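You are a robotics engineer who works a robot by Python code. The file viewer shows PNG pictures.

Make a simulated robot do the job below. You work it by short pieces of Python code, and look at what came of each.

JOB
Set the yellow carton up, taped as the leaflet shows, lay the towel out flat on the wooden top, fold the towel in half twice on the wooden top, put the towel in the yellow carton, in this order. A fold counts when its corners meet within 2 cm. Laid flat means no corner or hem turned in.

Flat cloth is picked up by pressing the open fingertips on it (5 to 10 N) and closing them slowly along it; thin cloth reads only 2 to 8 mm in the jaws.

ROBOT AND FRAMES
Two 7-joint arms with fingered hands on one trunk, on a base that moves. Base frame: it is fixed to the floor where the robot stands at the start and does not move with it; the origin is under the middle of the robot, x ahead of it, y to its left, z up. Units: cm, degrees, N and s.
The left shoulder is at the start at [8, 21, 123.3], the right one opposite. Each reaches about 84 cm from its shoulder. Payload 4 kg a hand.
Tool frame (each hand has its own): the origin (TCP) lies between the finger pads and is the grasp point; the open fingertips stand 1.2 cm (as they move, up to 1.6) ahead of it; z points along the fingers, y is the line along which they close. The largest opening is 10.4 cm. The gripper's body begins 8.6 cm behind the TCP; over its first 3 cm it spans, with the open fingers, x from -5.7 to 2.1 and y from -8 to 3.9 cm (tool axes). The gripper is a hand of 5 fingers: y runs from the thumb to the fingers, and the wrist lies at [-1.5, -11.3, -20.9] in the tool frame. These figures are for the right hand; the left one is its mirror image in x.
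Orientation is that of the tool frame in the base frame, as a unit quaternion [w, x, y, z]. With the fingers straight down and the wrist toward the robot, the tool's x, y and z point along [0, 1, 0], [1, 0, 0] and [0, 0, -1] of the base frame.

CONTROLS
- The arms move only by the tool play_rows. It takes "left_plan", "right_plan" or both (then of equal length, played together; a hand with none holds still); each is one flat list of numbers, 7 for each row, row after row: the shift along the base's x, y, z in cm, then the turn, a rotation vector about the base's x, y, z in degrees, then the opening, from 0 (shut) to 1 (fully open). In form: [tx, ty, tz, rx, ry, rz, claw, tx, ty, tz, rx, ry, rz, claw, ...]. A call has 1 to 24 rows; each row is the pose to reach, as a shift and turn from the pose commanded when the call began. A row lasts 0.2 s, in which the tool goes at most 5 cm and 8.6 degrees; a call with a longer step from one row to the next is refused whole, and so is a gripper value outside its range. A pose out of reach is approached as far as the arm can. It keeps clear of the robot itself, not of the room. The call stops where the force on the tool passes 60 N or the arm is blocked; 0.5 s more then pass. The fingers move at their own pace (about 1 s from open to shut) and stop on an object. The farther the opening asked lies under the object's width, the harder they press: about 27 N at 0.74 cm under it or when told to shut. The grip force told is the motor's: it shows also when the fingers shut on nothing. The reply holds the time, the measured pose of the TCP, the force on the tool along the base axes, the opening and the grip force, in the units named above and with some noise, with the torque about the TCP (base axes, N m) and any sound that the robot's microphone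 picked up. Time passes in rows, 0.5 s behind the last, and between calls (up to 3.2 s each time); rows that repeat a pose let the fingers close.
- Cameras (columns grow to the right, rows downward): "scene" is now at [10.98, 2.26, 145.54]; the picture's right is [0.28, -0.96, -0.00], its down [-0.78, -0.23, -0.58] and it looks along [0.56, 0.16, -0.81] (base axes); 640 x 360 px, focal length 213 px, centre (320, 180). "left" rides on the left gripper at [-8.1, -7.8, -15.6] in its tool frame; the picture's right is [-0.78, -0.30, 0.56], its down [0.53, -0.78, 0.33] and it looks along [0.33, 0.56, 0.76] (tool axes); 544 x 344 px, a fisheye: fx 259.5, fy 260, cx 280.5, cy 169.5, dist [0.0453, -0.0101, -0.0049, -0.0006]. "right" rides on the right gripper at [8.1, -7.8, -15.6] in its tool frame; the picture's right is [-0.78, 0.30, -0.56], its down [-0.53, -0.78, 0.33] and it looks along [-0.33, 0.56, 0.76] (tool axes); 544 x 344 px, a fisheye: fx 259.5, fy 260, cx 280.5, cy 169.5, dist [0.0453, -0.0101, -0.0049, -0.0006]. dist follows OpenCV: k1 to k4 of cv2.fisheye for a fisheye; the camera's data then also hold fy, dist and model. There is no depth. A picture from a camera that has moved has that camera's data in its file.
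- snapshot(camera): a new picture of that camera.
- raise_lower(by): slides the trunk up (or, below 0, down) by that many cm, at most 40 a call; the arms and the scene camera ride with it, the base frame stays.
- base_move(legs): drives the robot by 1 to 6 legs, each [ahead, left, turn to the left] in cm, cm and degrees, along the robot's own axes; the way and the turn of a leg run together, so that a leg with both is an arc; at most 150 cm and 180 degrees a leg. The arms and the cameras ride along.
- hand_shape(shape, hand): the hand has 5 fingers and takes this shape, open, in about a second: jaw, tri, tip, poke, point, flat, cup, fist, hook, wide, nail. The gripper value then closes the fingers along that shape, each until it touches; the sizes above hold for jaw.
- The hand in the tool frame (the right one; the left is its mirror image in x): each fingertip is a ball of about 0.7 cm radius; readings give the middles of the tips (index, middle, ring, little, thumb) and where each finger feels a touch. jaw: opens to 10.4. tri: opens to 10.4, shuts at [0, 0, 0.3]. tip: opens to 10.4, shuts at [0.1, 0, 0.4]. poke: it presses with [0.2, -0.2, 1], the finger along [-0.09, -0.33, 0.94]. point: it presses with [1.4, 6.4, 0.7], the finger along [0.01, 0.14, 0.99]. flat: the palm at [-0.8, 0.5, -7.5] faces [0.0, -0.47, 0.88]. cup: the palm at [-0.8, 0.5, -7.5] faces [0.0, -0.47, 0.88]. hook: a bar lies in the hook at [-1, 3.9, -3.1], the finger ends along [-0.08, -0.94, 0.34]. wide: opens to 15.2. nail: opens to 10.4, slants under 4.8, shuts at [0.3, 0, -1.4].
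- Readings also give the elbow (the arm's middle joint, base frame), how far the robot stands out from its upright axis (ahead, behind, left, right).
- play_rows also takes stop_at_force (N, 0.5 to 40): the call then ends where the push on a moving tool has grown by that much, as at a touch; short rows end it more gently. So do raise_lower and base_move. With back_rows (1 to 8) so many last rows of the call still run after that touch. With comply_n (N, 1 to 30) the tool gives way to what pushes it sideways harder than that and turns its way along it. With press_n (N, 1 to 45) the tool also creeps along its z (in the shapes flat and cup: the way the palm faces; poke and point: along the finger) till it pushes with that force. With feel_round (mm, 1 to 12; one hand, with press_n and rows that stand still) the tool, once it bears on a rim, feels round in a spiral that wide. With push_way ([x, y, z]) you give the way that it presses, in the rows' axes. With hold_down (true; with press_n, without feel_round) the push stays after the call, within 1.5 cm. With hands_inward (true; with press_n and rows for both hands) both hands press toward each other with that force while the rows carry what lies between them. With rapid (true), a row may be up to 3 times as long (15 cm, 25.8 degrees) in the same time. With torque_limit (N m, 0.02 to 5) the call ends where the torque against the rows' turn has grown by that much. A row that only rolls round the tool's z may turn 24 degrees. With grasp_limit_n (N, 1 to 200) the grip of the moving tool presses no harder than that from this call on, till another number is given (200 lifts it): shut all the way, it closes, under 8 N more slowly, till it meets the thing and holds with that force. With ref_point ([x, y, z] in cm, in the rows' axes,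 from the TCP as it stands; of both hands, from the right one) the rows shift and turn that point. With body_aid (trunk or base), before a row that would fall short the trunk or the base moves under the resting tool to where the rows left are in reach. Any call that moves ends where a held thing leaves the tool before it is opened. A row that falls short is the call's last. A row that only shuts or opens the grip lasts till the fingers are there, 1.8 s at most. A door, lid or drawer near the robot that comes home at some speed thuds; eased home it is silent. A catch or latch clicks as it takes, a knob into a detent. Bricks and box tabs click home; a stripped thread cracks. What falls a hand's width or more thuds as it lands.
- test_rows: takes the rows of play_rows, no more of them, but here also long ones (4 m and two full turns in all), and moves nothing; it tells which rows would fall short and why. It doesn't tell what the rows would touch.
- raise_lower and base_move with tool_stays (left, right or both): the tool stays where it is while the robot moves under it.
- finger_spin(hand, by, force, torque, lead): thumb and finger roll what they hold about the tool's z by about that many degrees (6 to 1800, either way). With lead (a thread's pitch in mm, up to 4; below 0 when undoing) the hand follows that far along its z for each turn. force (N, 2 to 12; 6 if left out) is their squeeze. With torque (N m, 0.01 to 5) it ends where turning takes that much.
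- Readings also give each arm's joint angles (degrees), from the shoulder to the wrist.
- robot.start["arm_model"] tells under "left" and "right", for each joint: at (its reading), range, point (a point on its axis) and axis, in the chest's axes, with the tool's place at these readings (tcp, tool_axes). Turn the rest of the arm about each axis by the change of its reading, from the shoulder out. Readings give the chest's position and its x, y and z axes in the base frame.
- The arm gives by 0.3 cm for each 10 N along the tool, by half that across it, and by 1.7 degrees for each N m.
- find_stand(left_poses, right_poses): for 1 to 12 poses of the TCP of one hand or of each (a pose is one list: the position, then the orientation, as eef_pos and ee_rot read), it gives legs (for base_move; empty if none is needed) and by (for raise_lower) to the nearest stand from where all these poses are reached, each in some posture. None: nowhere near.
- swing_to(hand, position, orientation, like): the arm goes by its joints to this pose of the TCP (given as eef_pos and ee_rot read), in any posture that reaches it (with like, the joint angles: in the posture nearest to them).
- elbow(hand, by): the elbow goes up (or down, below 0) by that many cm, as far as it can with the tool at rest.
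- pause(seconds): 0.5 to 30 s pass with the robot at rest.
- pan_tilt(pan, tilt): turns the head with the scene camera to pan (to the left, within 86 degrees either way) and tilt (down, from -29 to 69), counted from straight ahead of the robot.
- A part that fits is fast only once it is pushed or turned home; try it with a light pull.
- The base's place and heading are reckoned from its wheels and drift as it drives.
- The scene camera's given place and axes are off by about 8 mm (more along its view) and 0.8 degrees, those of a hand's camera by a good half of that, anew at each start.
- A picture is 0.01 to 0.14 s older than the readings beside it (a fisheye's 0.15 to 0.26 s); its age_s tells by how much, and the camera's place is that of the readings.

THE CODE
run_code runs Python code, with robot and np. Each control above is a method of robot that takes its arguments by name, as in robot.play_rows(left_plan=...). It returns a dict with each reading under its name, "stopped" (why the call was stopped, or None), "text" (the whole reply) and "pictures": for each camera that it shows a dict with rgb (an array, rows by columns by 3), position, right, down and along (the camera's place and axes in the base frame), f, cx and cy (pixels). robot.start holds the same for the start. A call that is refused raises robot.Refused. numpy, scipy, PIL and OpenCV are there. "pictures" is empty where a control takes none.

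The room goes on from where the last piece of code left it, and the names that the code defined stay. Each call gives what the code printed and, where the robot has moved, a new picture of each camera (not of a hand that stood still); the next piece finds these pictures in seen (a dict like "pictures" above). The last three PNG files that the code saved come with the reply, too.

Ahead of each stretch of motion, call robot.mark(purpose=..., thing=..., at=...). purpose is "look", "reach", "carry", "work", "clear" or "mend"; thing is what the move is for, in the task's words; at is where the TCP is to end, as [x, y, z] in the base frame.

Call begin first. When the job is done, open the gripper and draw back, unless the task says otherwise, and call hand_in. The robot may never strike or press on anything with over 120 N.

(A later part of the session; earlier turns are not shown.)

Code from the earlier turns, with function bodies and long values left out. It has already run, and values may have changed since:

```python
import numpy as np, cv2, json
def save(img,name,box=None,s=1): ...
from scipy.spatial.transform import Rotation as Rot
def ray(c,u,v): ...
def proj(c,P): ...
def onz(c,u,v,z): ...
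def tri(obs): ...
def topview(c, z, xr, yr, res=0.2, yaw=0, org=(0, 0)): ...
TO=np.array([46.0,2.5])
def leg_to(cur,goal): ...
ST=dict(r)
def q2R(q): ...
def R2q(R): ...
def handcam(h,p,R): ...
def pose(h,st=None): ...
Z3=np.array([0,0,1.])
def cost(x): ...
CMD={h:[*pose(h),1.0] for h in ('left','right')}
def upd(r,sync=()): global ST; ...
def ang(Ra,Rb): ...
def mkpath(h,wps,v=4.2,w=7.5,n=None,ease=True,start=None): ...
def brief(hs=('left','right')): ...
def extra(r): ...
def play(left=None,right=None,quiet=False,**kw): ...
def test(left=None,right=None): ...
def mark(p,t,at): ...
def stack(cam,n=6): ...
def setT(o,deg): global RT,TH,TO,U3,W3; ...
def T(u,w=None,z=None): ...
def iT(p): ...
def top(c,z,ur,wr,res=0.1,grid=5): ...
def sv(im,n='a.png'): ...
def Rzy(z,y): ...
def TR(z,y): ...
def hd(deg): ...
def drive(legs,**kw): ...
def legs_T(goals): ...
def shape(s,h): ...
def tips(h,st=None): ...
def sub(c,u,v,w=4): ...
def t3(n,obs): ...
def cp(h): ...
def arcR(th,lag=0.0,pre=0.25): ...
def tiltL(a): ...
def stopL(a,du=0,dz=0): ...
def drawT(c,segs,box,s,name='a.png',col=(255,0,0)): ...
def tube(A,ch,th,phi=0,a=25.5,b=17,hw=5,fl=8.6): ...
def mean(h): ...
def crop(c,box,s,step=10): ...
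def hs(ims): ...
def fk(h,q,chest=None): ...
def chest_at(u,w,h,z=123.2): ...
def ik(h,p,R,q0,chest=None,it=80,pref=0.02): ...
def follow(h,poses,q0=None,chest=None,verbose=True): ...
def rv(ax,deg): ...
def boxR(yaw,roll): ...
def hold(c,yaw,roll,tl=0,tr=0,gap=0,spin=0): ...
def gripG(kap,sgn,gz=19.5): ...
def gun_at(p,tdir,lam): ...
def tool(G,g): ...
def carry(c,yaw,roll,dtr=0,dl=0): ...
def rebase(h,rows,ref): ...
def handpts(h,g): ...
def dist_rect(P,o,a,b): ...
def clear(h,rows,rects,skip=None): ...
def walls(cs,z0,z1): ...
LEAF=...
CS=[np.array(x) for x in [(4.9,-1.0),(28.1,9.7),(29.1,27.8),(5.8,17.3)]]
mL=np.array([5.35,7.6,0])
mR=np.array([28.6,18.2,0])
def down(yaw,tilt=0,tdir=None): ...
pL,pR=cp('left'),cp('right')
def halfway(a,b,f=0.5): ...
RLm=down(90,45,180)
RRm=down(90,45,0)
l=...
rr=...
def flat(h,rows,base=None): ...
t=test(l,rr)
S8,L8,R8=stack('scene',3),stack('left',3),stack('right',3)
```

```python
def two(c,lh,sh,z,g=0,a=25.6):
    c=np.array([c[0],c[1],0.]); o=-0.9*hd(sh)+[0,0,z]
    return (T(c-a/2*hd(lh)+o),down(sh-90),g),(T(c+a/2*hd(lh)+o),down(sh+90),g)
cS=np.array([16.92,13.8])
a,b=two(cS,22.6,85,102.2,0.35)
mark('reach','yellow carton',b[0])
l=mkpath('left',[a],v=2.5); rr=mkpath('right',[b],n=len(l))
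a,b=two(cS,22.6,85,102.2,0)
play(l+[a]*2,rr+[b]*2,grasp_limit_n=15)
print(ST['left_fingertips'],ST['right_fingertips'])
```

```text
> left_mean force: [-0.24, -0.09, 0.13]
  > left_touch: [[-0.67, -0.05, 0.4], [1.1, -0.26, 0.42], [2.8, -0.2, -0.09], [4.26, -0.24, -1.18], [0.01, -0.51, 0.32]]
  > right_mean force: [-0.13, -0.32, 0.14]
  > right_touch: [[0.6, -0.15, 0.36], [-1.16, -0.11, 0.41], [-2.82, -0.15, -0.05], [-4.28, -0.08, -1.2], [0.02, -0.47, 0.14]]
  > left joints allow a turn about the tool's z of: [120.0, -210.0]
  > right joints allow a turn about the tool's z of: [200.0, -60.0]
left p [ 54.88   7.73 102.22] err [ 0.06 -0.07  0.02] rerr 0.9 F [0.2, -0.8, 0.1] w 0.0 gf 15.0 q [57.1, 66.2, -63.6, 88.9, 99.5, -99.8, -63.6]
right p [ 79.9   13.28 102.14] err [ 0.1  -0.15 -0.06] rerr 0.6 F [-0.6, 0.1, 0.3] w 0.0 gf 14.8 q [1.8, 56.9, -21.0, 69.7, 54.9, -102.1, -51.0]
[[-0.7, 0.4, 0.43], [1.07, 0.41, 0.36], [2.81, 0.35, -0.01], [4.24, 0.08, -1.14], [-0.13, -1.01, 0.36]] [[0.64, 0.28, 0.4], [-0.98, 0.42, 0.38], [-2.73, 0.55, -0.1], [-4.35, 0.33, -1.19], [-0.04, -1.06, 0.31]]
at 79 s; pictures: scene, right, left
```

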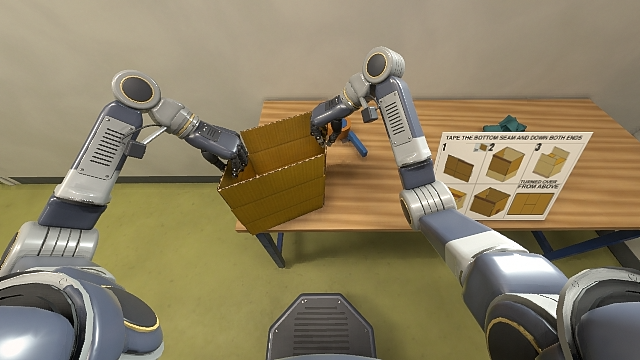

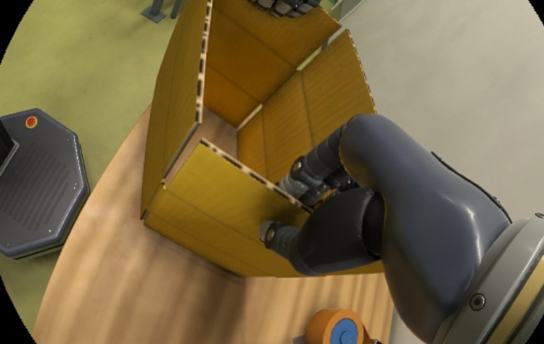

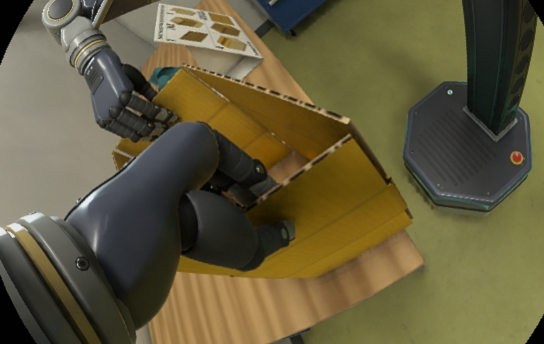

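```python
def shear(c0_,c1_,lh0,lh1,sh0,sh1,z0,z1,n):
    out=[]
    for i in range(1,n+1):
        f=i/n; s=0.5*f+0.5*(3*f*f-2*f**3)
        out.append(two(np.array(c0_)+(np.array(c1_)-np.array(c0_))*s,lh0+(lh1-lh0)*s,sh0+(sh1-sh0)*s,z0+(z1-z0)*min(1,i/2)))
    return [x[0] for x in out],[x[1] for x in out]
l,rr=shear(cS,(17,17),22.6,-24,85,114,102.2,103.4,14)
t=test(l,rr)
if 'every row' in t['text']:
    mark('work','yellow carton',rr[-1][0])
    play(l,rr)
```

```text
every row is in reach
left fingertips at the last pose, as now bent (base frame): [[58.2, 20.3, 103.0], [57.8, 22.0, 103.0], [57.3, 23.7, 103.4], [56.9, 25.1, 104.6], [56.7, 20.5, 103.1]]
right fingertips at the last pose, as now bent (base frame): [[79.1, 5.9, 103.1], [78.6, 7.4, 103.1], [78.0, 9.1, 103.6], [77.8, 10.6, 104.7], [80.2, 6.8, 103.2]]
  > left_touch: [[-0.44, -0.23, 0.31], [1.12, -0.21, 0.42], [2.85, -0.07, 0.1], [4.32, -0.12, -1.13], [-0.04, -0.62, 0.31]]
  > right_touch: [[0.53, -0.13, 0.42], [-1.1, -0.12, 0.45], [-2.67, -0.22, -0.17], [-4.32, -0.21, -1.19], [-0.01, -0.36, 0.38]]
  > left joints allow a turn about the tool's z of: [60.0, -210.0]
  > right joints allow a turn about the tool's z of: [120.0, -100.0]
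left p [ 57.72  20.89 103.43] err [-0.04 -0.    0.03] rerr 0.7 F [-1.4, 0.3, -0.4] w 0.0 gf 14.6 q [44.3, 73.3, -61.0, 68.9, 90.2, -84.3, -47.2]
right p [ 79.14   6.49 103.49] err [ 0.13 -0.12  0.09] rerr 0.5 F [1.3, -0.1, 0.3] w 0.0 gf 15.0 q [11.1, 62.5, -41.0, 73.0, 80.9, -107.7, -63.4]
at 82 s; pictures: scene, right, left
```

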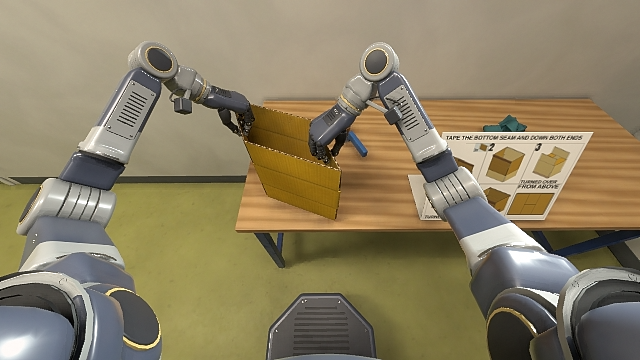

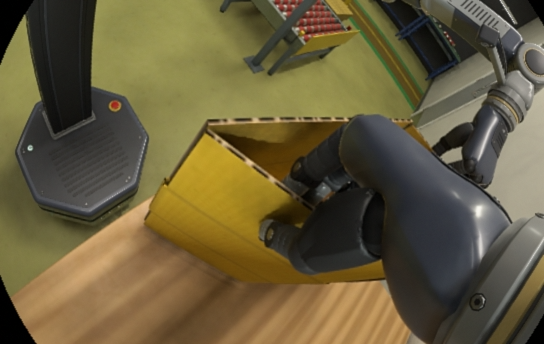

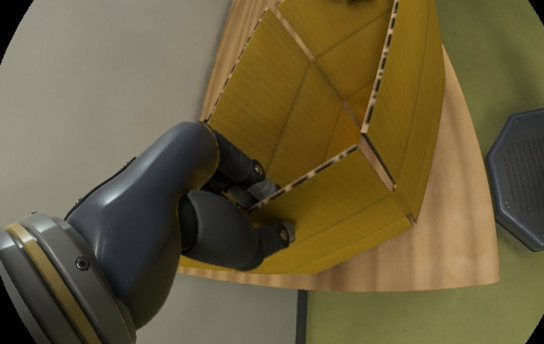

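```python
cF=np.array([17.5,17.0])
l,rr=shear((17,17),cF,-24,0,114,90,103.4,103.0,9)
mark('carry','yellow carton',rr[-1][0])
play(l+l[-1:]*4,rr+rr[-1:]*4)
print(RT.inv().apply(mean('left')),RT.inv().apply(mean('right')),ST['left_wrist_torque'],ST['right_wrist_torque'])
```

```text
> left_mean force: [0.23, 0.11, -0.86]
  > left_touch: [[-0.65, -0.05, 0.46], [1.13, -0.08, 0.44], [2.84, -0.25, 0.11], [4.29, -0.16, -1.19], [0.0, -0.52, 0.27]]
  > right_mean force: [-0.5, 0.61, -0.57]
  > right_touch: [[0.54, -0.08, 0.41], [-1.1, -0.09, 0.47], [-2.82, -0.09, 0.03], [-4.34, -0.12, -1.16], [-0.03, -0.5, 0.34]]
  > left joints allow a turn about the tool's z of: [100.0, -240.0]
  > right joints allow a turn about the tool's z of: [220.0, -70.0]
left p [ 55.67  15.91 102.89] err [-0.23  0.06 -0.11] rerr 0.3 F [0.1, -0.7, -1.6] w 0.0 gf 14.8 q [46.6, 72.9, -61.9, 69.6, 98.6, -96.4, -67.3]
right p [ 81.46  11.4  103.1 ] err [ 0.34 -0.05  0.1 ] rerr 0.4 F [-0.5, 0.4, -1.0] w 0.0 gf 15.0 q [16.0, 63.5, -44.1, 72.4, 75.9, -95.6, -48.8]
[ 0.21  0.15 -0.86] [-0.6   0.51 -0.57] [-0.01, 0.02, -0.23] [0.02, -0.03, 0.14]
at 85 s; pictures: scene, right, left
```

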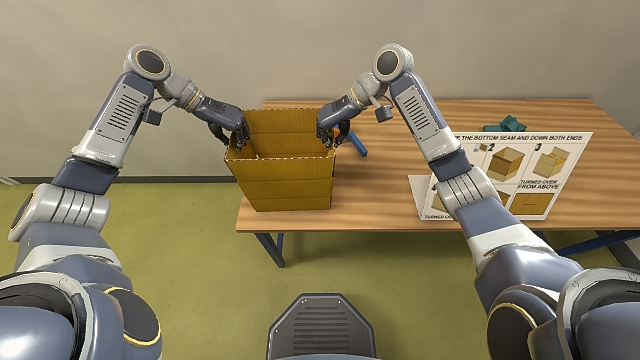

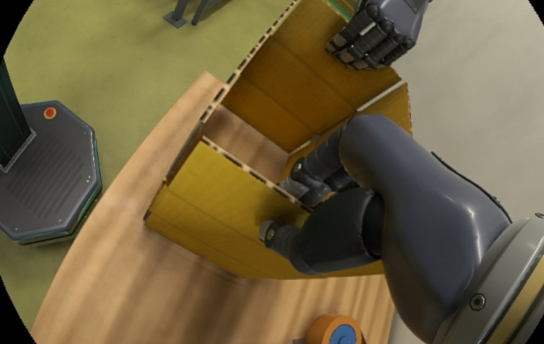

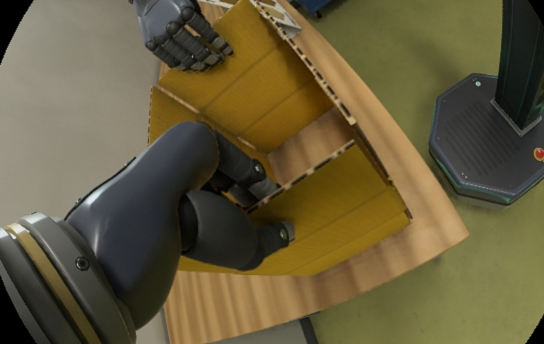

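```python
r=robot.pause(seconds=2); upd(r)
print(RT.inv().apply(mean('left')),RT.inv().apply(mean('right')),ST['left_wrist_torque'],ST['right_wrist_torque'])
S9=stack('scene',4)
def boxsegs(c,lh,sh,z0=78,a=25.9,b=17.5,zs=(0,8.8,19,27.7)):
    c=np.array([c[0],c[1],0.]); K=[c+sa*a/2*hd(lh)+sb*b/2*hd(sh) for sa,sb in((-1,-1),(1,-1),(1,1),(-1,1))]; S=[]
    for z in zs:
        for p,q in zip(K,K[1:]+K[:1]): S.append((p+Z3*(z0+z),q+Z3*(z0+z)))
    for p in K: S.append((p+Z3*z0,p+Z3*(z0+zs[-1])))
    return S
sg=boxsegs(cF,0,90,78.8)
sv(hs([drawT(S9,sg,(215,95,365,220),5,None),drawT(stack('right',2),sg,(120,0,430,300),2,None),drawT(stack('left',2),sg,(130,0,440,300),2,None)]),'t4.png')
```

```text
[ 0.38 -0.14 -0.53] [-0.53  0.05 -0.48] [0.02, 0.04, -0.23] [0.01, -0.01, 0.19]
at 87 s; pictures: scene
```

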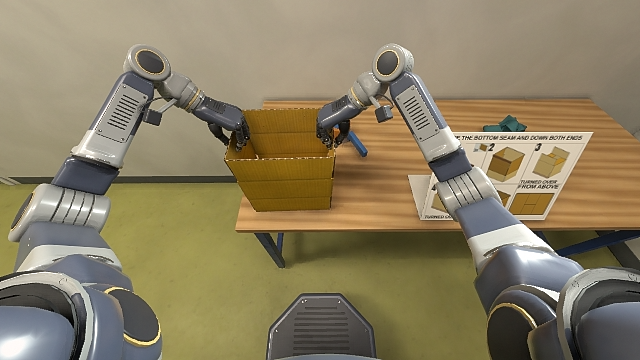

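```python
mark('carry','yellow carton',two(cF,0,90,102.1)[1][0])
A_=[two(cF,0,90,z,0) for z in (102.6,102.25,102.1)]
play([x[0] for x in A_],[x[1] for x in A_],quiet=True)
mark('reach','yellow carton',two(cF,0,90,104,0,a=33)[1][0])
def both(lst,**kw):
    l=mkpath('left',[x[0] for x in lst],**kw); return l,mkpath('right',[x[1] for x in lst],n=len(l),**{k:v for k,v in kw.items() if k!='n'})
o=[two(cF,0,90,102.1,0.3)]*2
play([x[0] for x in o]+[two(cF,0,90,z,g,a)[0] for z,g,a in ((104,.3,25.8),(106.5,.3,26),(107.6,.25,28),(107.4,.1,31),(106,0,33))],
     [x[1] for x in o]+[two(cF,0,90,z,g,a)[1] for z,g,a in ((104,.3,25.8),(106.5,.3,26),(107.6,.25,28),(107.4,.1,31),(106,0,33))])
S10=stack('scene',4); sg=boxsegs(cF,0,90,78)
sv(hs([drawT(S10,sg,(215,95,365,220),4.8,None),drawT(stack('right',2),sg,(120,0,420,300),2,None),drawT(stack('left',2),sg,(130,0,430,300),2,None)]),'t4.png')
```

```text
> left_touch: [[-0.66, -0.07, 0.4], [1.12, -0.17, 0.39], [2.81, -0.21, 0.1], [4.28, -0.23, -1.2], [-0.06, -0.49, 0.25]]
  > right_touch: [[0.52, -0.11, 0.4], [-1.06, -0.07, 0.44], [-2.68, -0.06, -0.02], [-4.34, -0.08, -1.25], [0.01, -0.55, 0.25]]
  > left joints allow a turn about the tool's z of: [100.0, -230.0]
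  > right joints allow a turn about the tool's z of: [220.0, -70.0]
  > left joints allow a turn about the tool's z of: [90.0, -250.0]
  > right joints allow a turn about the tool's z of: [220.0, -70.0]
left p [ 52.08  16.47 106.04] err [-0.17 -0.02  0.04] rerr 0.4 F [0.2, 0.1, 0.6] w 0.87 gf 0.0 q [48.5, 76.9, -59.0, 65.5, 101.0, -101.8, -70.0]
right p [ 84.73  10.81 105.92] err [-0.03 -0.   -0.08] rerr 0.3 F [0.4, 0.5, -0.3] w 1.06 gf 0.1 q [19.7, 66.5, -42.0, 73.0, 79.0, -100.2, -49.2]
at 91 s; pictures: scene, right, left, t4.png
```

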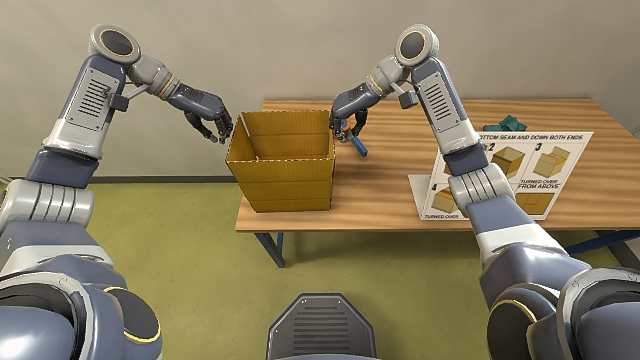

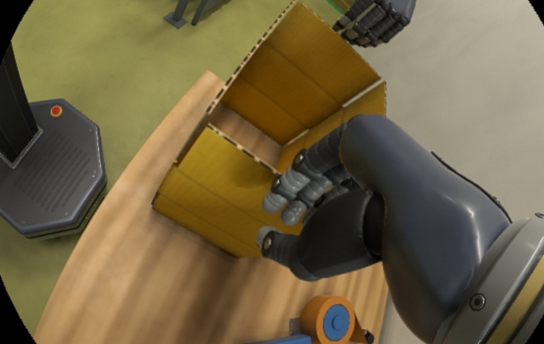

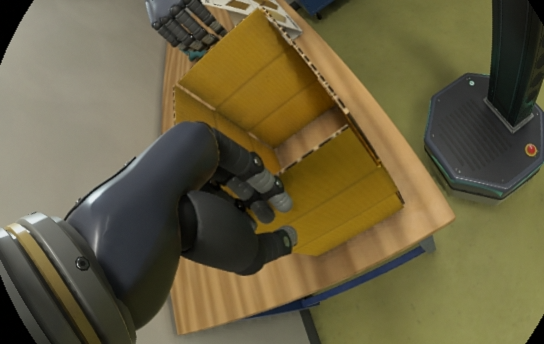

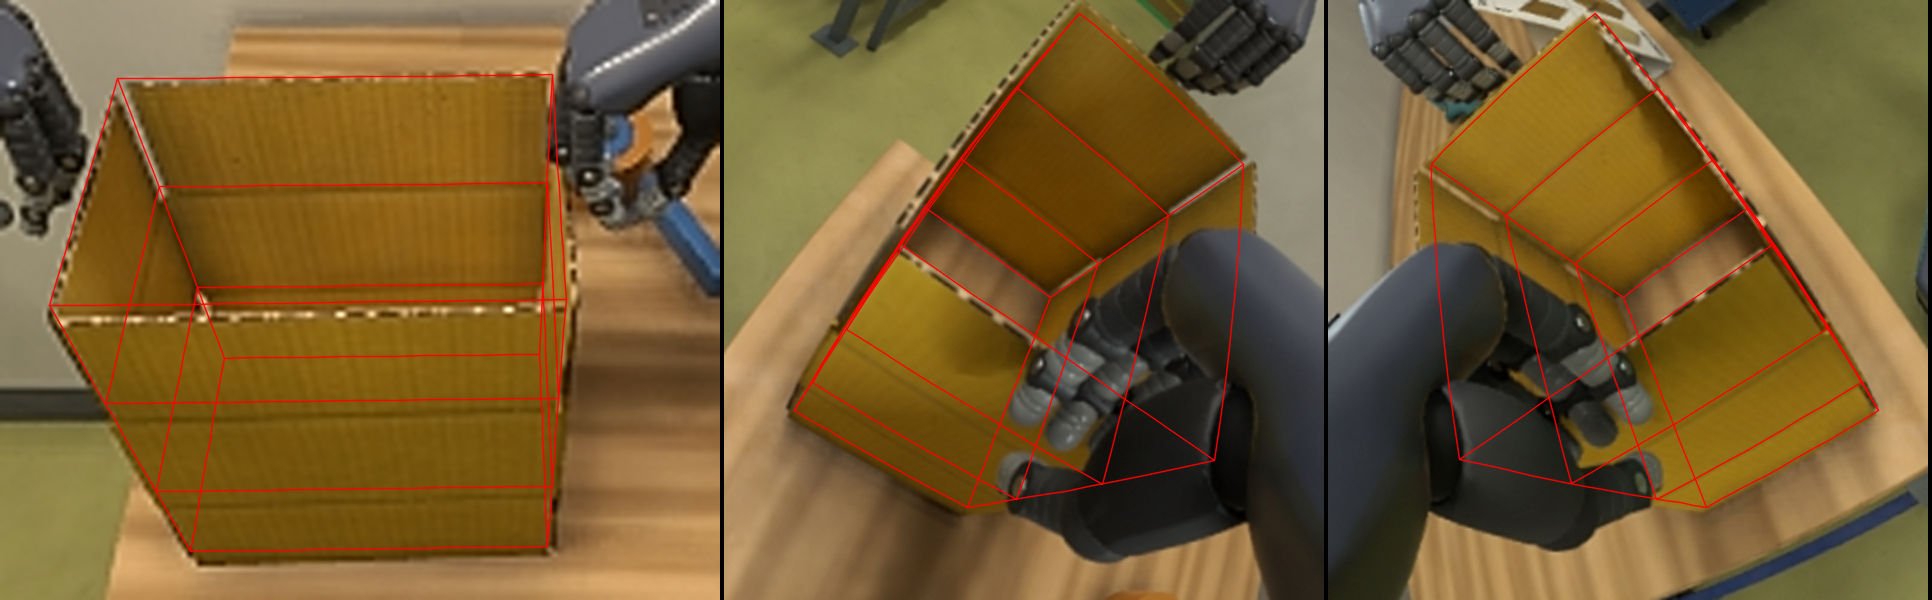

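```python
def flapangle(h,row,hinge,inward,along,halfw,L=8.9):
    p,R,g=row; hp=handpts(h,g); P=RT.inv().apply(p+R.apply(hp[:,:3])-TO)-hinge
    d=P@inward; z=P[:,2]; s=np.maximum(np.abs(P@along)-halfw,0); best=0
    for ph in np.arange(170,-30,-1.0):
        e=np.array([np.sin(np.radians(ph)),np.cos(np.radians(ph))]); t=np.clip(d*e[0]+z*e[1],0,L)
        if (np.sqrt((d-t*e[0])**2+(z-t*e[1])**2+s**2)-hp[:,3]-0.2).min()<0: return ph
    return -30
ZH=96.6
def sf(d,hg): return two(cF+[0,0.4],0,90,ZH+hg,0,a=25.9-2*d)
way=[(-2.8,7.6),(-1,7.0),(1.2,6.6),(3.1,5.5),(4.5,3.8),(5.2,1.8),(5.3,0),(5.1,-1.0),(4.9,-1.5),(4.7,-2.0),(4.5,-2.5)]
LONG=[(np.array([cF[0]-13,cF[1]+s*8.75,78]),np.array([26,0,0]),np.array([0,0,27.6])) for s in(-1,1)]
SHORTW=[(np.array([cF[0]+s*12.95,cF[1]-8.75,78]),np.array([0,17.5,0]),np.array([0,0,18.6])) for s in(-1,1)]
for d,hg in way:
    a,b=sf(d,hg); print(d,hg,flapangle('left',a,np.array([cF[0]-12.95,cF[1],ZH]),np.array([1,0,0]),np.array([0,1,0]),8.4),clear('left',[a],LONG),clear('left',[a],SHORTW))
test([sf(*x)[0] for x in way],[sf(*x)[1] for x in way]);
```

```text
-2.8 7.6 2.0 [4.4] [6.7]
-1 7.0 14.0 [4.2] [5.9]
1.2 6.6 28.0 [4.2] [5.5]
3.1 5.5 45.0 [4.2] [4.9]
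4.5 3.8 65.0 [4.1] [4.3]
5.2 1.8 85.0 [3.9] [3.8]
5.3 0 107.0 [3.7] [3.]
5.1 -1.0 120.0 [3.4] [2.5]
4.9 -1.5 126.0 [3.] [2.1]
4.7 -2.0 133.0 [2.7] [1.9]
4.5 -2.5 139.0 [2.4] [1.5]
every row is in reach
left fingertips at the last pose, as now bent (base frame): [[60.7, 14.8, 93.7], [60.9, 16.5, 93.7], [61.1, 18.2, 94.0], [61.6, 19.6, 95.3], [59.1, 15.7, 93.8]]
right fingertips at the last pose, as now bent (base frame): [[76.3, 12.0, 93.8], [76.6, 13.7, 93.8], [76.6, 15.4, 94.2], [77.0, 16.9, 95.4], [78.2, 12.2, 93.9]]
at 91 s; pictures: scene
```

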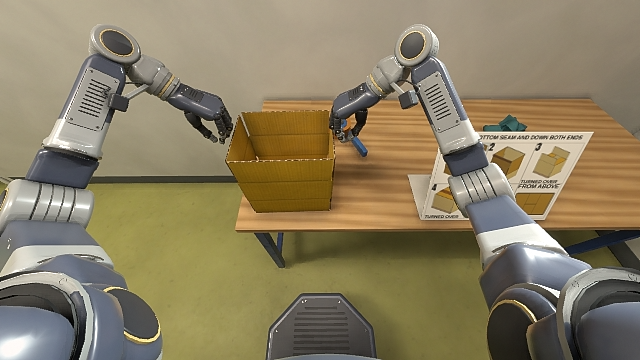

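```python
w_=way[:9]
mark('work','yellow carton',sf(*w_[-1])[1][0])
play([sf(*x)[0] for x in w_]+[sf(*w_[-1])[0]]*3,[sf(*x)[1] for x in w_]+[sf(*w_[-1])[1]]*3,stop_at_force=6)
sv(hs([drawT(stack('scene',3),sg,(215,95,365,220),4.8,None),crop(stack('right',2),(120,0,420,300),2,50),crop(stack('left',2),(130,0,430,300),2,50)]),'t4.png')
```

```text
> left_mean force: [0.82, -0.23, 3.87]
  > right_mean force: [-0.76, -0.28, 3.64]
  > left joints allow a turn about the tool's z of: [110.0, -220.0]
  > right joints allow a turn about the tool's z of: [140.0, -70.0]
left p [60.63 15.25 95.32] err [-0.02 -0.18  0.22] rerr 0.4 F [-1.3, 1.1, 4.2] w 0.02 gf 15.1 q [42.5, 64.3, -66.5, 70.0, 92.0, -87.6, -68.0]
right p [76.53 12.5  95.43] err [ 0.02 -0.16  0.33] rerr 0.5 F [-0.7, -0.5, 4.5] w 0.0 gf 14.7 q [10.4, 57.0, -47.9, 66.9, 70.9, -85.1, -52.5]
at 98 s; pictures: scene, right, left, t4.png
```

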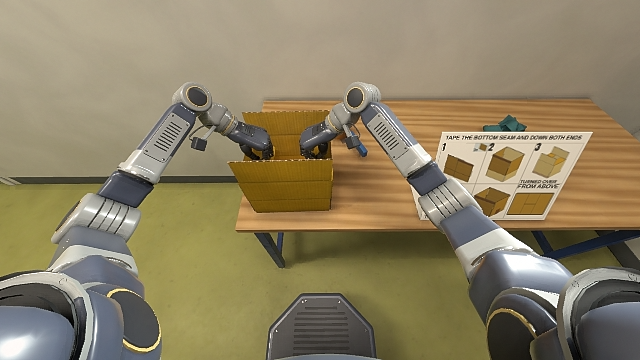

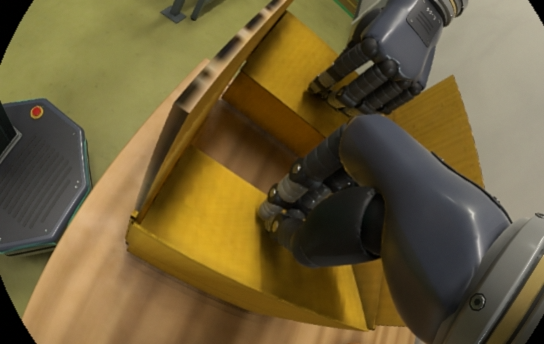

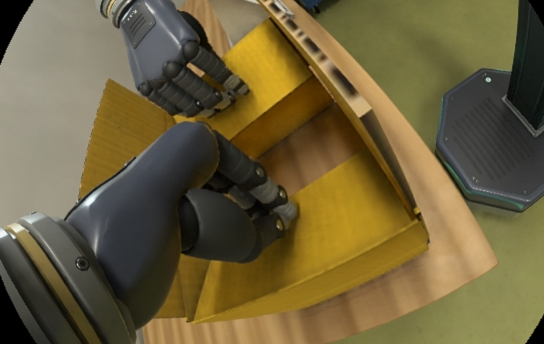

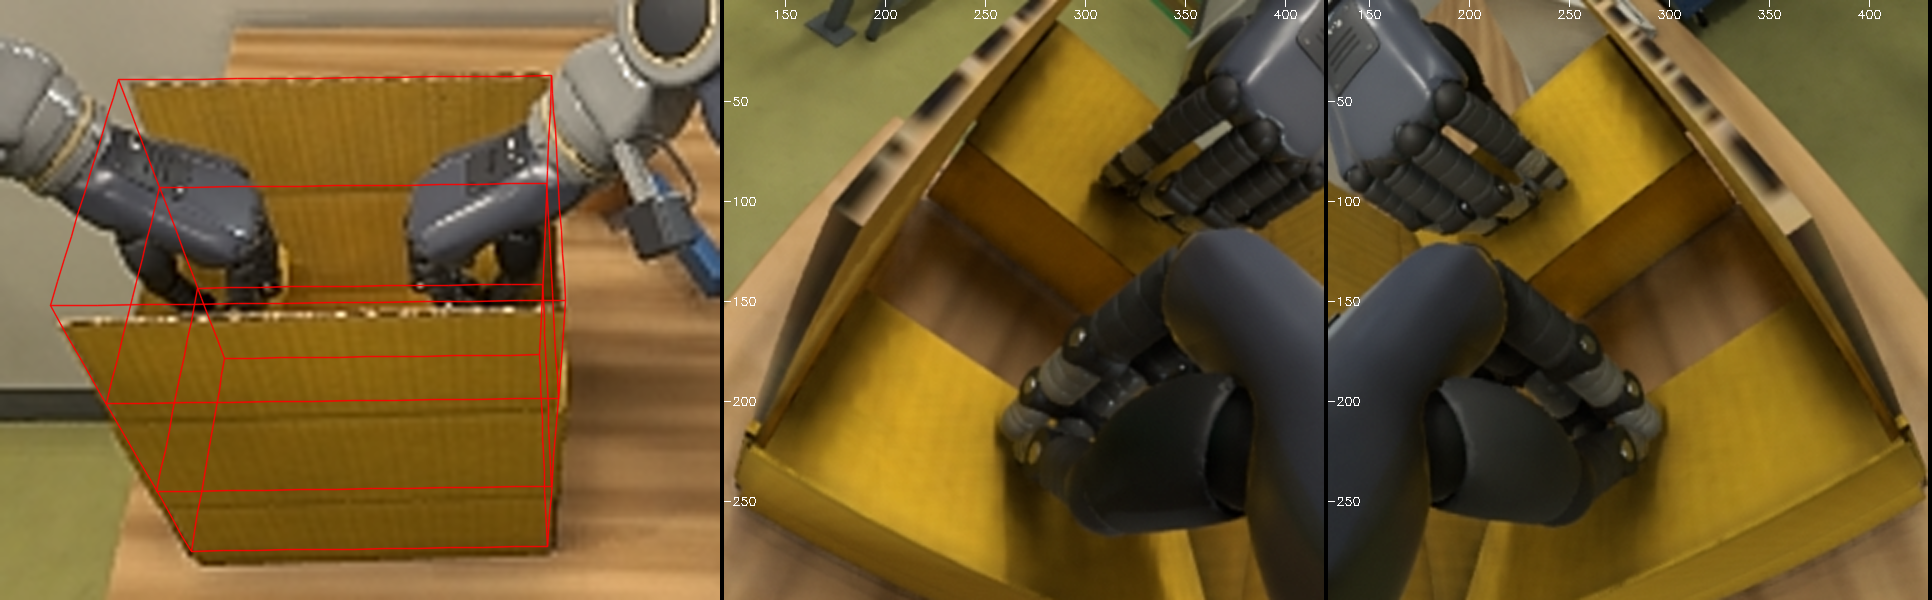

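```python
w_=[(5.0,-0.6),(5.0,0.8),(4.8,2.2),(4.6,3.0),(4.6,3.0),(4.6,3.0),(4.6,3.0)]
mark('clear','yellow carton',sf(*w_[-1])[1][0])
play([sf(*x)[0] for x in w_],[sf(*x)[1] for x in w_])
def flapsegs(c,ph,which='short',lh=0,z=None,a=25.9,b=17.5):
    c=np.array([c[0],c[1],0.]); e1=hd(lh);e3=hd(lh+90); S=[]
    for s in(-1,1):
        if which=='short': o=c+s*a/2*e1+Z3*(z or ZH); inw=-s*e1; al=e3*8.35; L=8.9
        else: o=c+s*b/2*e3+Z3*(z or ZH+0.4); inw=-s*e3; al=e1*12.7; L=8.6
        t=L*(inw*np.sin(np.radians(ph))+Z3*np.cos(np.radians(ph)))
        S+=[(o-al,o+al),(o-al,o-al+t),(o+al,o+al+t),(o-al+t,o+al+t)]
    return S
fs=flapsegs(cF,75)
Ra,La=stack('right',2),stack('left',2)
sv(hs([drawT(Ra,fs,(120,0,440,320),3,None),drawT(La,fs,(130,0,450,320),3,None)]),'t4.png')
```

```text
> left_mean force: [-0.37, 0.33, 0.97]
  > right_mean force: [0.1, -0.31, 1.15]
  > left joints allow a turn about the tool's z of: [110.0, -230.0]
  > right joints allow a turn about the tool's z of: [120.0, -70.0]
left p [60.31 15.44 99.58] err [-0.04 -0.04 -0.02] rerr 0.4 F [-1.2, 1.4, 1.5] w 0.02 gf 14.8 q [42.5, 68.9, -64.2, 71.1, 95.1, -90.9, -64.7]
right p [77.02 12.54 99.91] err [ 0.22 -0.07  0.31] rerr 0.5 F [0.0, -0.2, -0.2] w 0.0 gf 14.8 q [10.2, 61.2, -45.6, 68.5, 72.6, -89.5, -49.0]
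at 100 s; pictures: scene, right, left, t4.png
```

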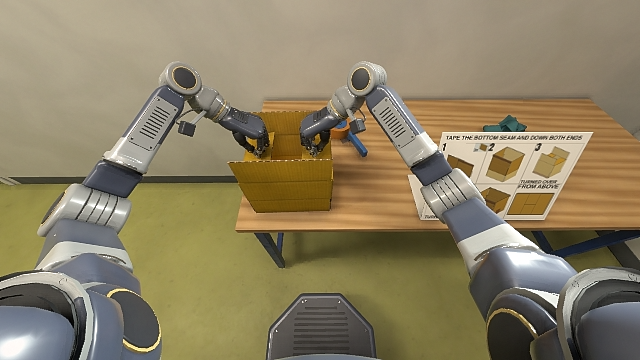

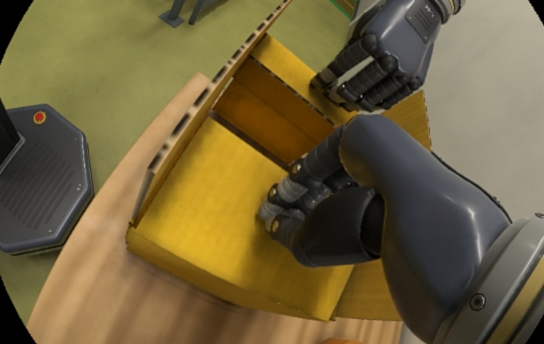

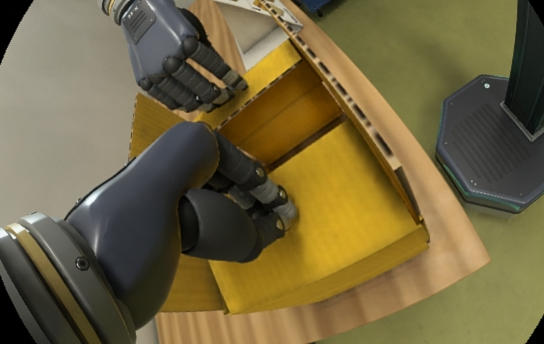

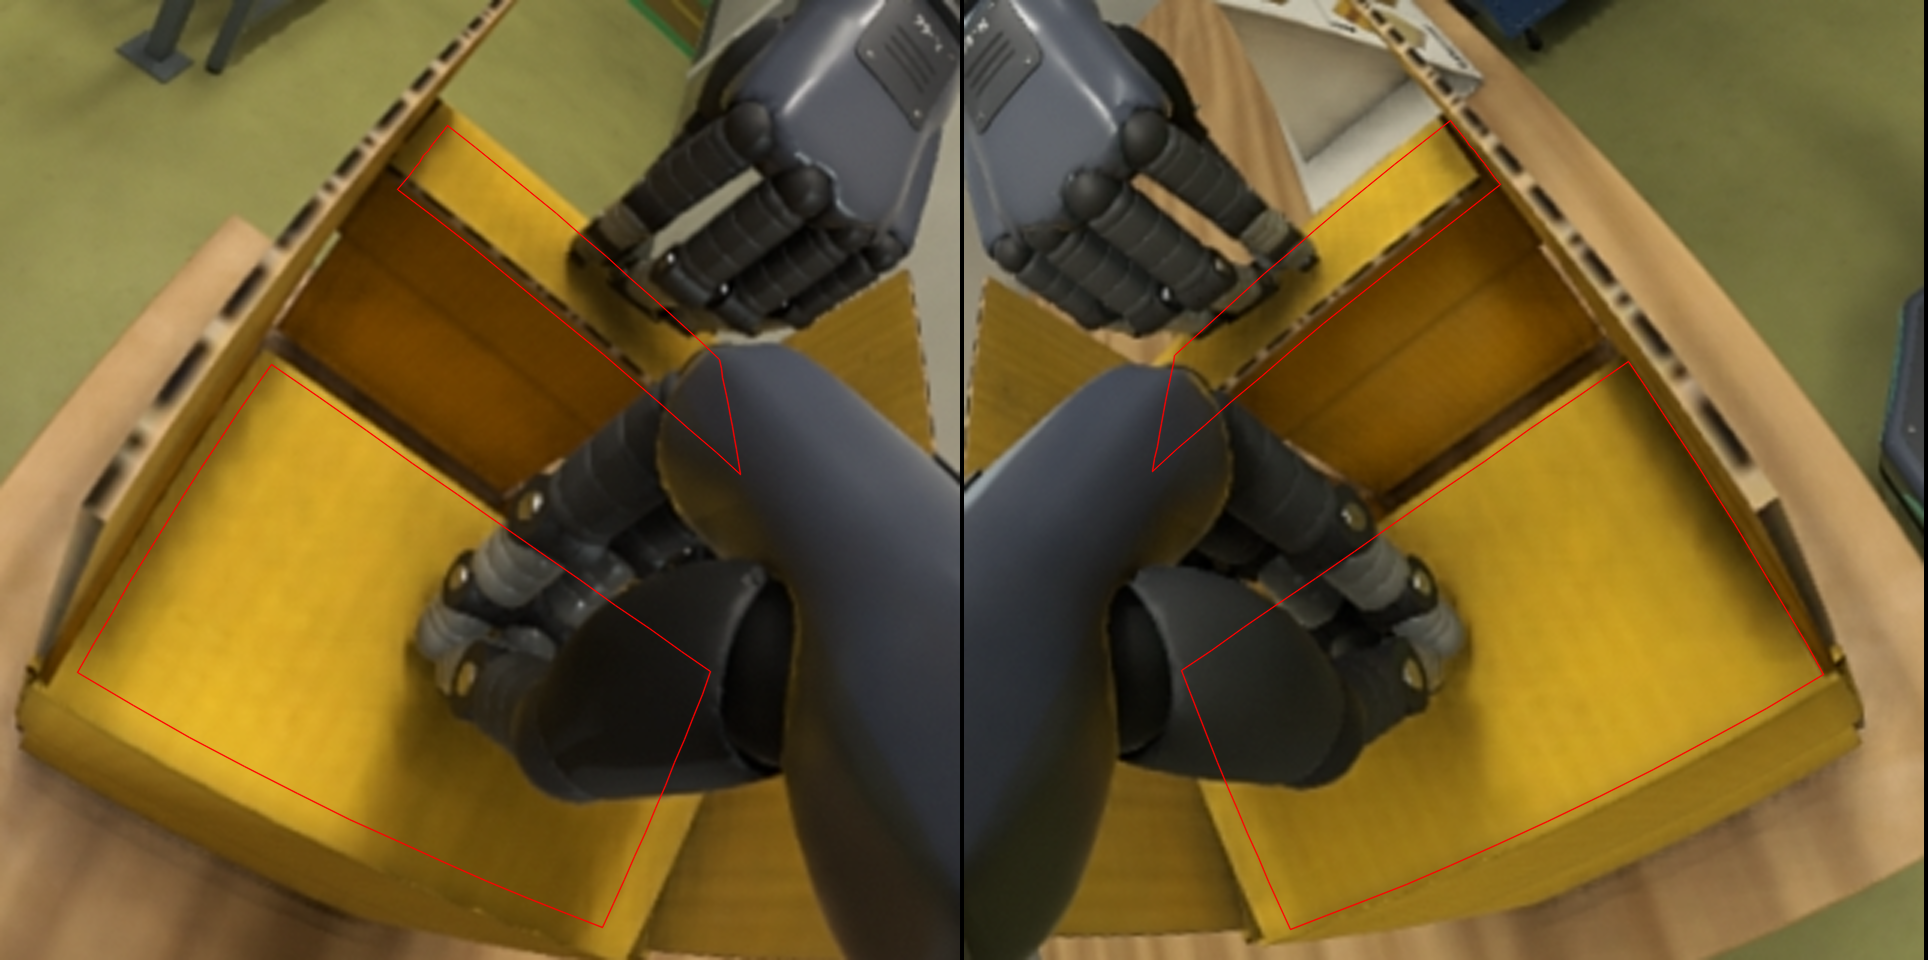

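```python
def sf2(d,hg,tilt):
    out=[]
    for s,yaw in((-1,0),(1,180)):
        out.append((T(cF[0]+s*(12.95-d),cF[1]-0.5,ZH+hg),down(yaw,tilt,yaw),0))
    return out
way2=[(5.0,1.2,3),(5.3,-0.5,7),(5.1,-2.0,11),(4.6,-3.1,15),(4.1,-3.7,18),(3.6,-4.1,21),(3.2,-4.3,23),(2.9,-4.4,24)]
def handdist(a,b):
    A=handpts('left',a[2]);B=handpts('right',b[2]);PA=a[0]+a[1].apply(A[:,:3]);PB=b[0]+b[1].apply(B[:,:3])
    return (np.linalg.norm(PA[:,None]-PB[None],axis=2)-A[:,3][:,None]-B[:,3][None]).min().round(1)
for x in way2:
    a,b=sf2(*x); print(x,flapangle('left',a,np.array([cF[0]-12.95,cF[1],ZH]),np.array([1,0,0]),np.array([0,1,0]),8.4),clear('left',[a],LONG),clear('left',[a],SHORTW),handdist(a,b))
test([sf2(*x)[0] for x in way2],[sf2(*x)[1] for x in way2]);
```

```text
(5.0, 1.2, 3) 91.0 [3.7] [3.5] 6.0
(5.3, -0.5, 7) 112.0 [3.7] [3.1] 4.2
(5.1, -2.0, 11) 129.0 [3.] [2.7] 3.5
(4.6, -3.1, 15) 142.0 [2.2] [2.4] 3.4
(4.1, -3.7, 18) 150.0 [1.7] [2.] 3.6
(3.6, -4.1, 21) 158.0 [1.5] [1.6] 3.9
(3.2, -4.3, 23) 163.0 [1.3] [1.3] 4.2
(2.9, -4.4, 24) 166.0 [1.2] [1.1] 4.6
every row is in reach
left fingertips at the last pose, as now bent (base frame): [[58.7, 15.0, 91.7], [58.8, 16.8, 91.8], [59.4, 18.5, 91.9], [60.4, 19.7, 93.0], [58.4, 15.9, 92.2]]
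right fingertips at the last pose, as now bent (base frame): [[78.4, 11.5, 91.8], [78.8, 13.3, 91.9], [78.8, 15.0, 92.1], [78.3, 16.6, 93.1], [78.9, 12.3, 92.3]]
at 100 s; pictures: scene
```

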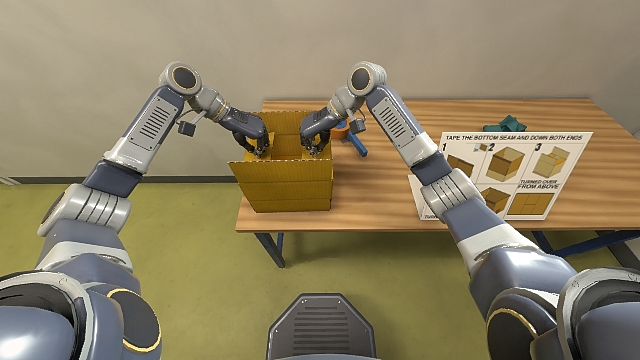

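```python
w_=way2[:6]+[way2[5]]*4
mark('work','yellow carton',sf2(*w_[-1])[1][0])
play([sf2(*x)[0] for x in w_],[sf2(*x)[1] for x in w_],stop_at_force=10)
fs=flapsegs(cF,155)
Ra,La=stack('right',2),stack('left',2)
sv(hs([drawT(Ra,fs,(120,0,440,320),2.2,None),drawT(La,fs,(130,0,450,320),2.2,None)]),'t4.png')
```

```text
> left_mean force: [2.43, -0.64, 1.69]
  > right_mean force: [-2.36, 0.7, 1.3]
  > left joints allow a turn about the tool's z of: [110.0, -130.0]
  > right joints allow a turn about the tool's z of: [130.0, -50.0]
left p [59.36 15.6  92.59] err [-0.01 -0.05  0.09] rerr 0.6 F [2.5, 0.6, 1.1] w 0.02 gf 15.3 q [37.1, 69.6, -76.1, 72.0, 80.0, -87.7, -58.0]
right p [77.84 12.35 92.58] err [ 0.05 -0.09  0.08] rerr 0.5 F [-2.6, 1.2, 1.7] w 0.0 gf 14.9 q [3.3, 63.7, -56.6, 60.3, 61.8, -90.5, -45.4]
at 104 s; pictures: scene, right, left, t4.png
```

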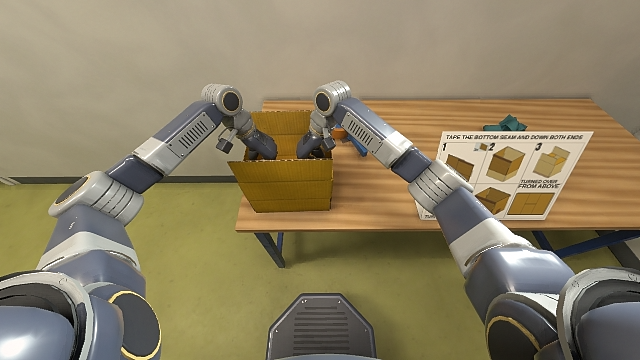

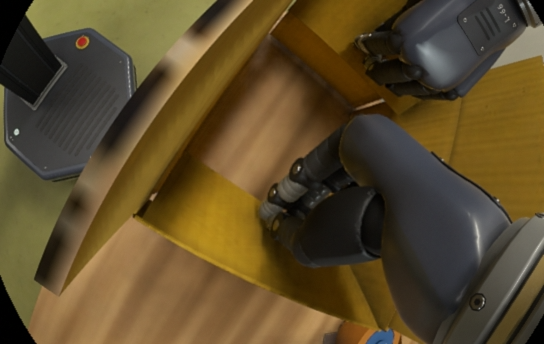

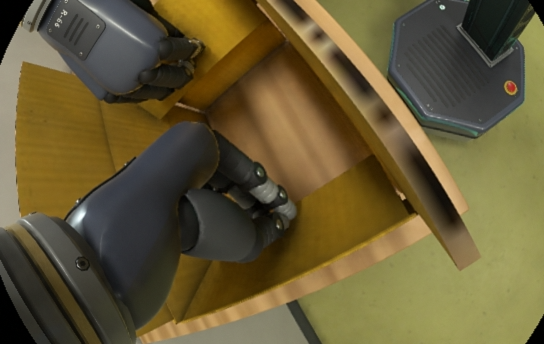

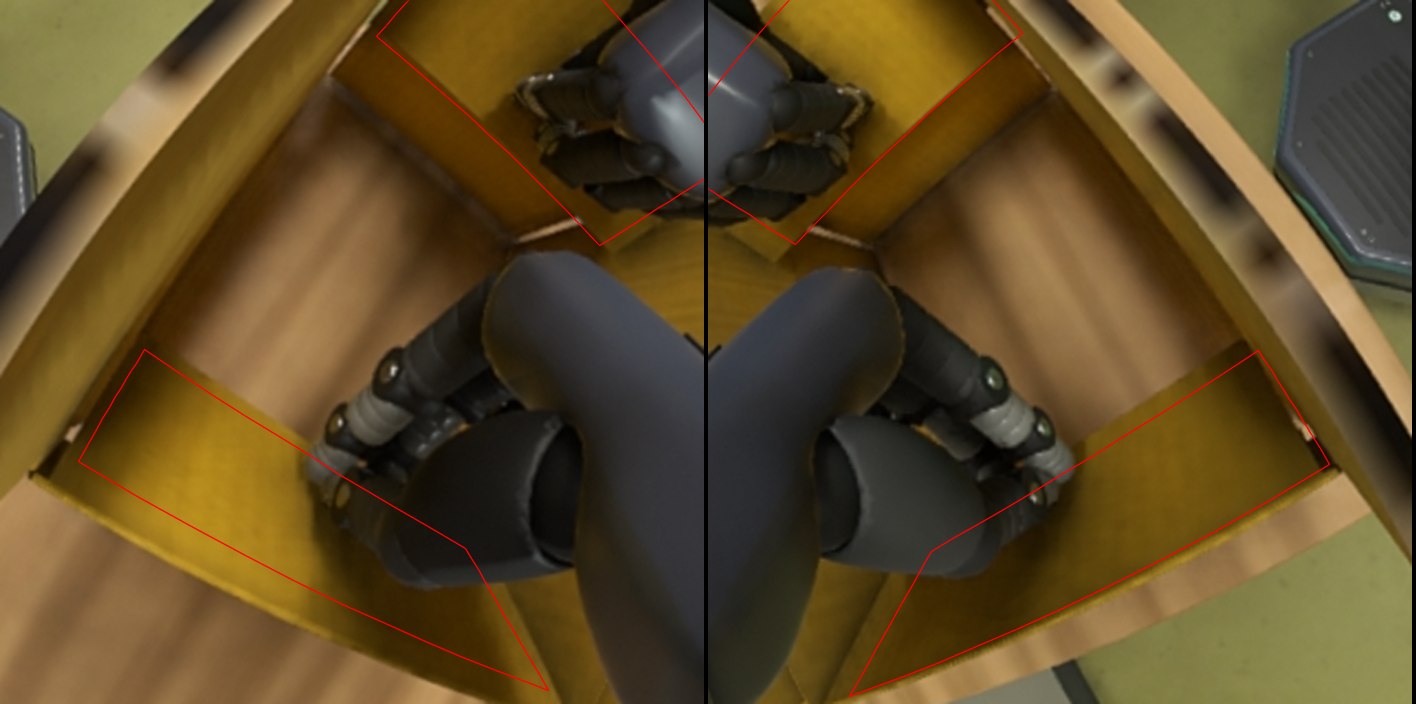

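```python
w_=[(3.2,-4.3,23),(2.95,-4.4,24),(2.95,-4.4,24),(3.6,-4.1,21),(4.6,-3.0,16),(5.3,-1.2,10),(5.3,0.8,5),(5.0,2.4,1),(4.8,3.2,0),(4.8,3.2,0),(4.8,3.2,0),(4.8,3.2,0)]
mark('work','yellow carton',sf2(*w_[-1])[1][0])
play([sf2(*x)[0] for x in w_],[sf2(*x)[1] for x in w_])
fs=flapsegs(cF,85,a=26.3)
Ra,La=stack('right',2),stack('left',2)
sv(hs([drawT(Ra,fs,(120,0,440,320),2.6,None),drawT(La,fs,(130,0,450,320),2.6,None)]),'t4.png')
```

```text
> left_mean force: [-0.29, 0.03, 0.05]
  > right_mean force: [-0.29, 0.19, -0.15]
  > left joints allow a turn about the tool's z of: [110.0, -230.0]
  > right joints allow a turn about the tool's z of: [120.0, -70.0]
left p [60.46 15.56 99.76] err [-0.09  0.11 -0.04] rerr 0.8 F [-0.4, 0.5, 0.5] w 0.02 gf 15.1 q [42.0, 69.2, -63.7, 71.1, 94.9, -91.4, -64.2]
right p [76.79 12.57 99.95] err [ 0.19 -0.07  0.15] rerr 0.6 F [0.2, 0.4, 0.0] w 0.0 gf 14.9 q [10.3, 61.9, -46.2, 68.3, 73.3, -89.3, -48.6]
at 107 s; pictures: scene, right, left, t4.png
```

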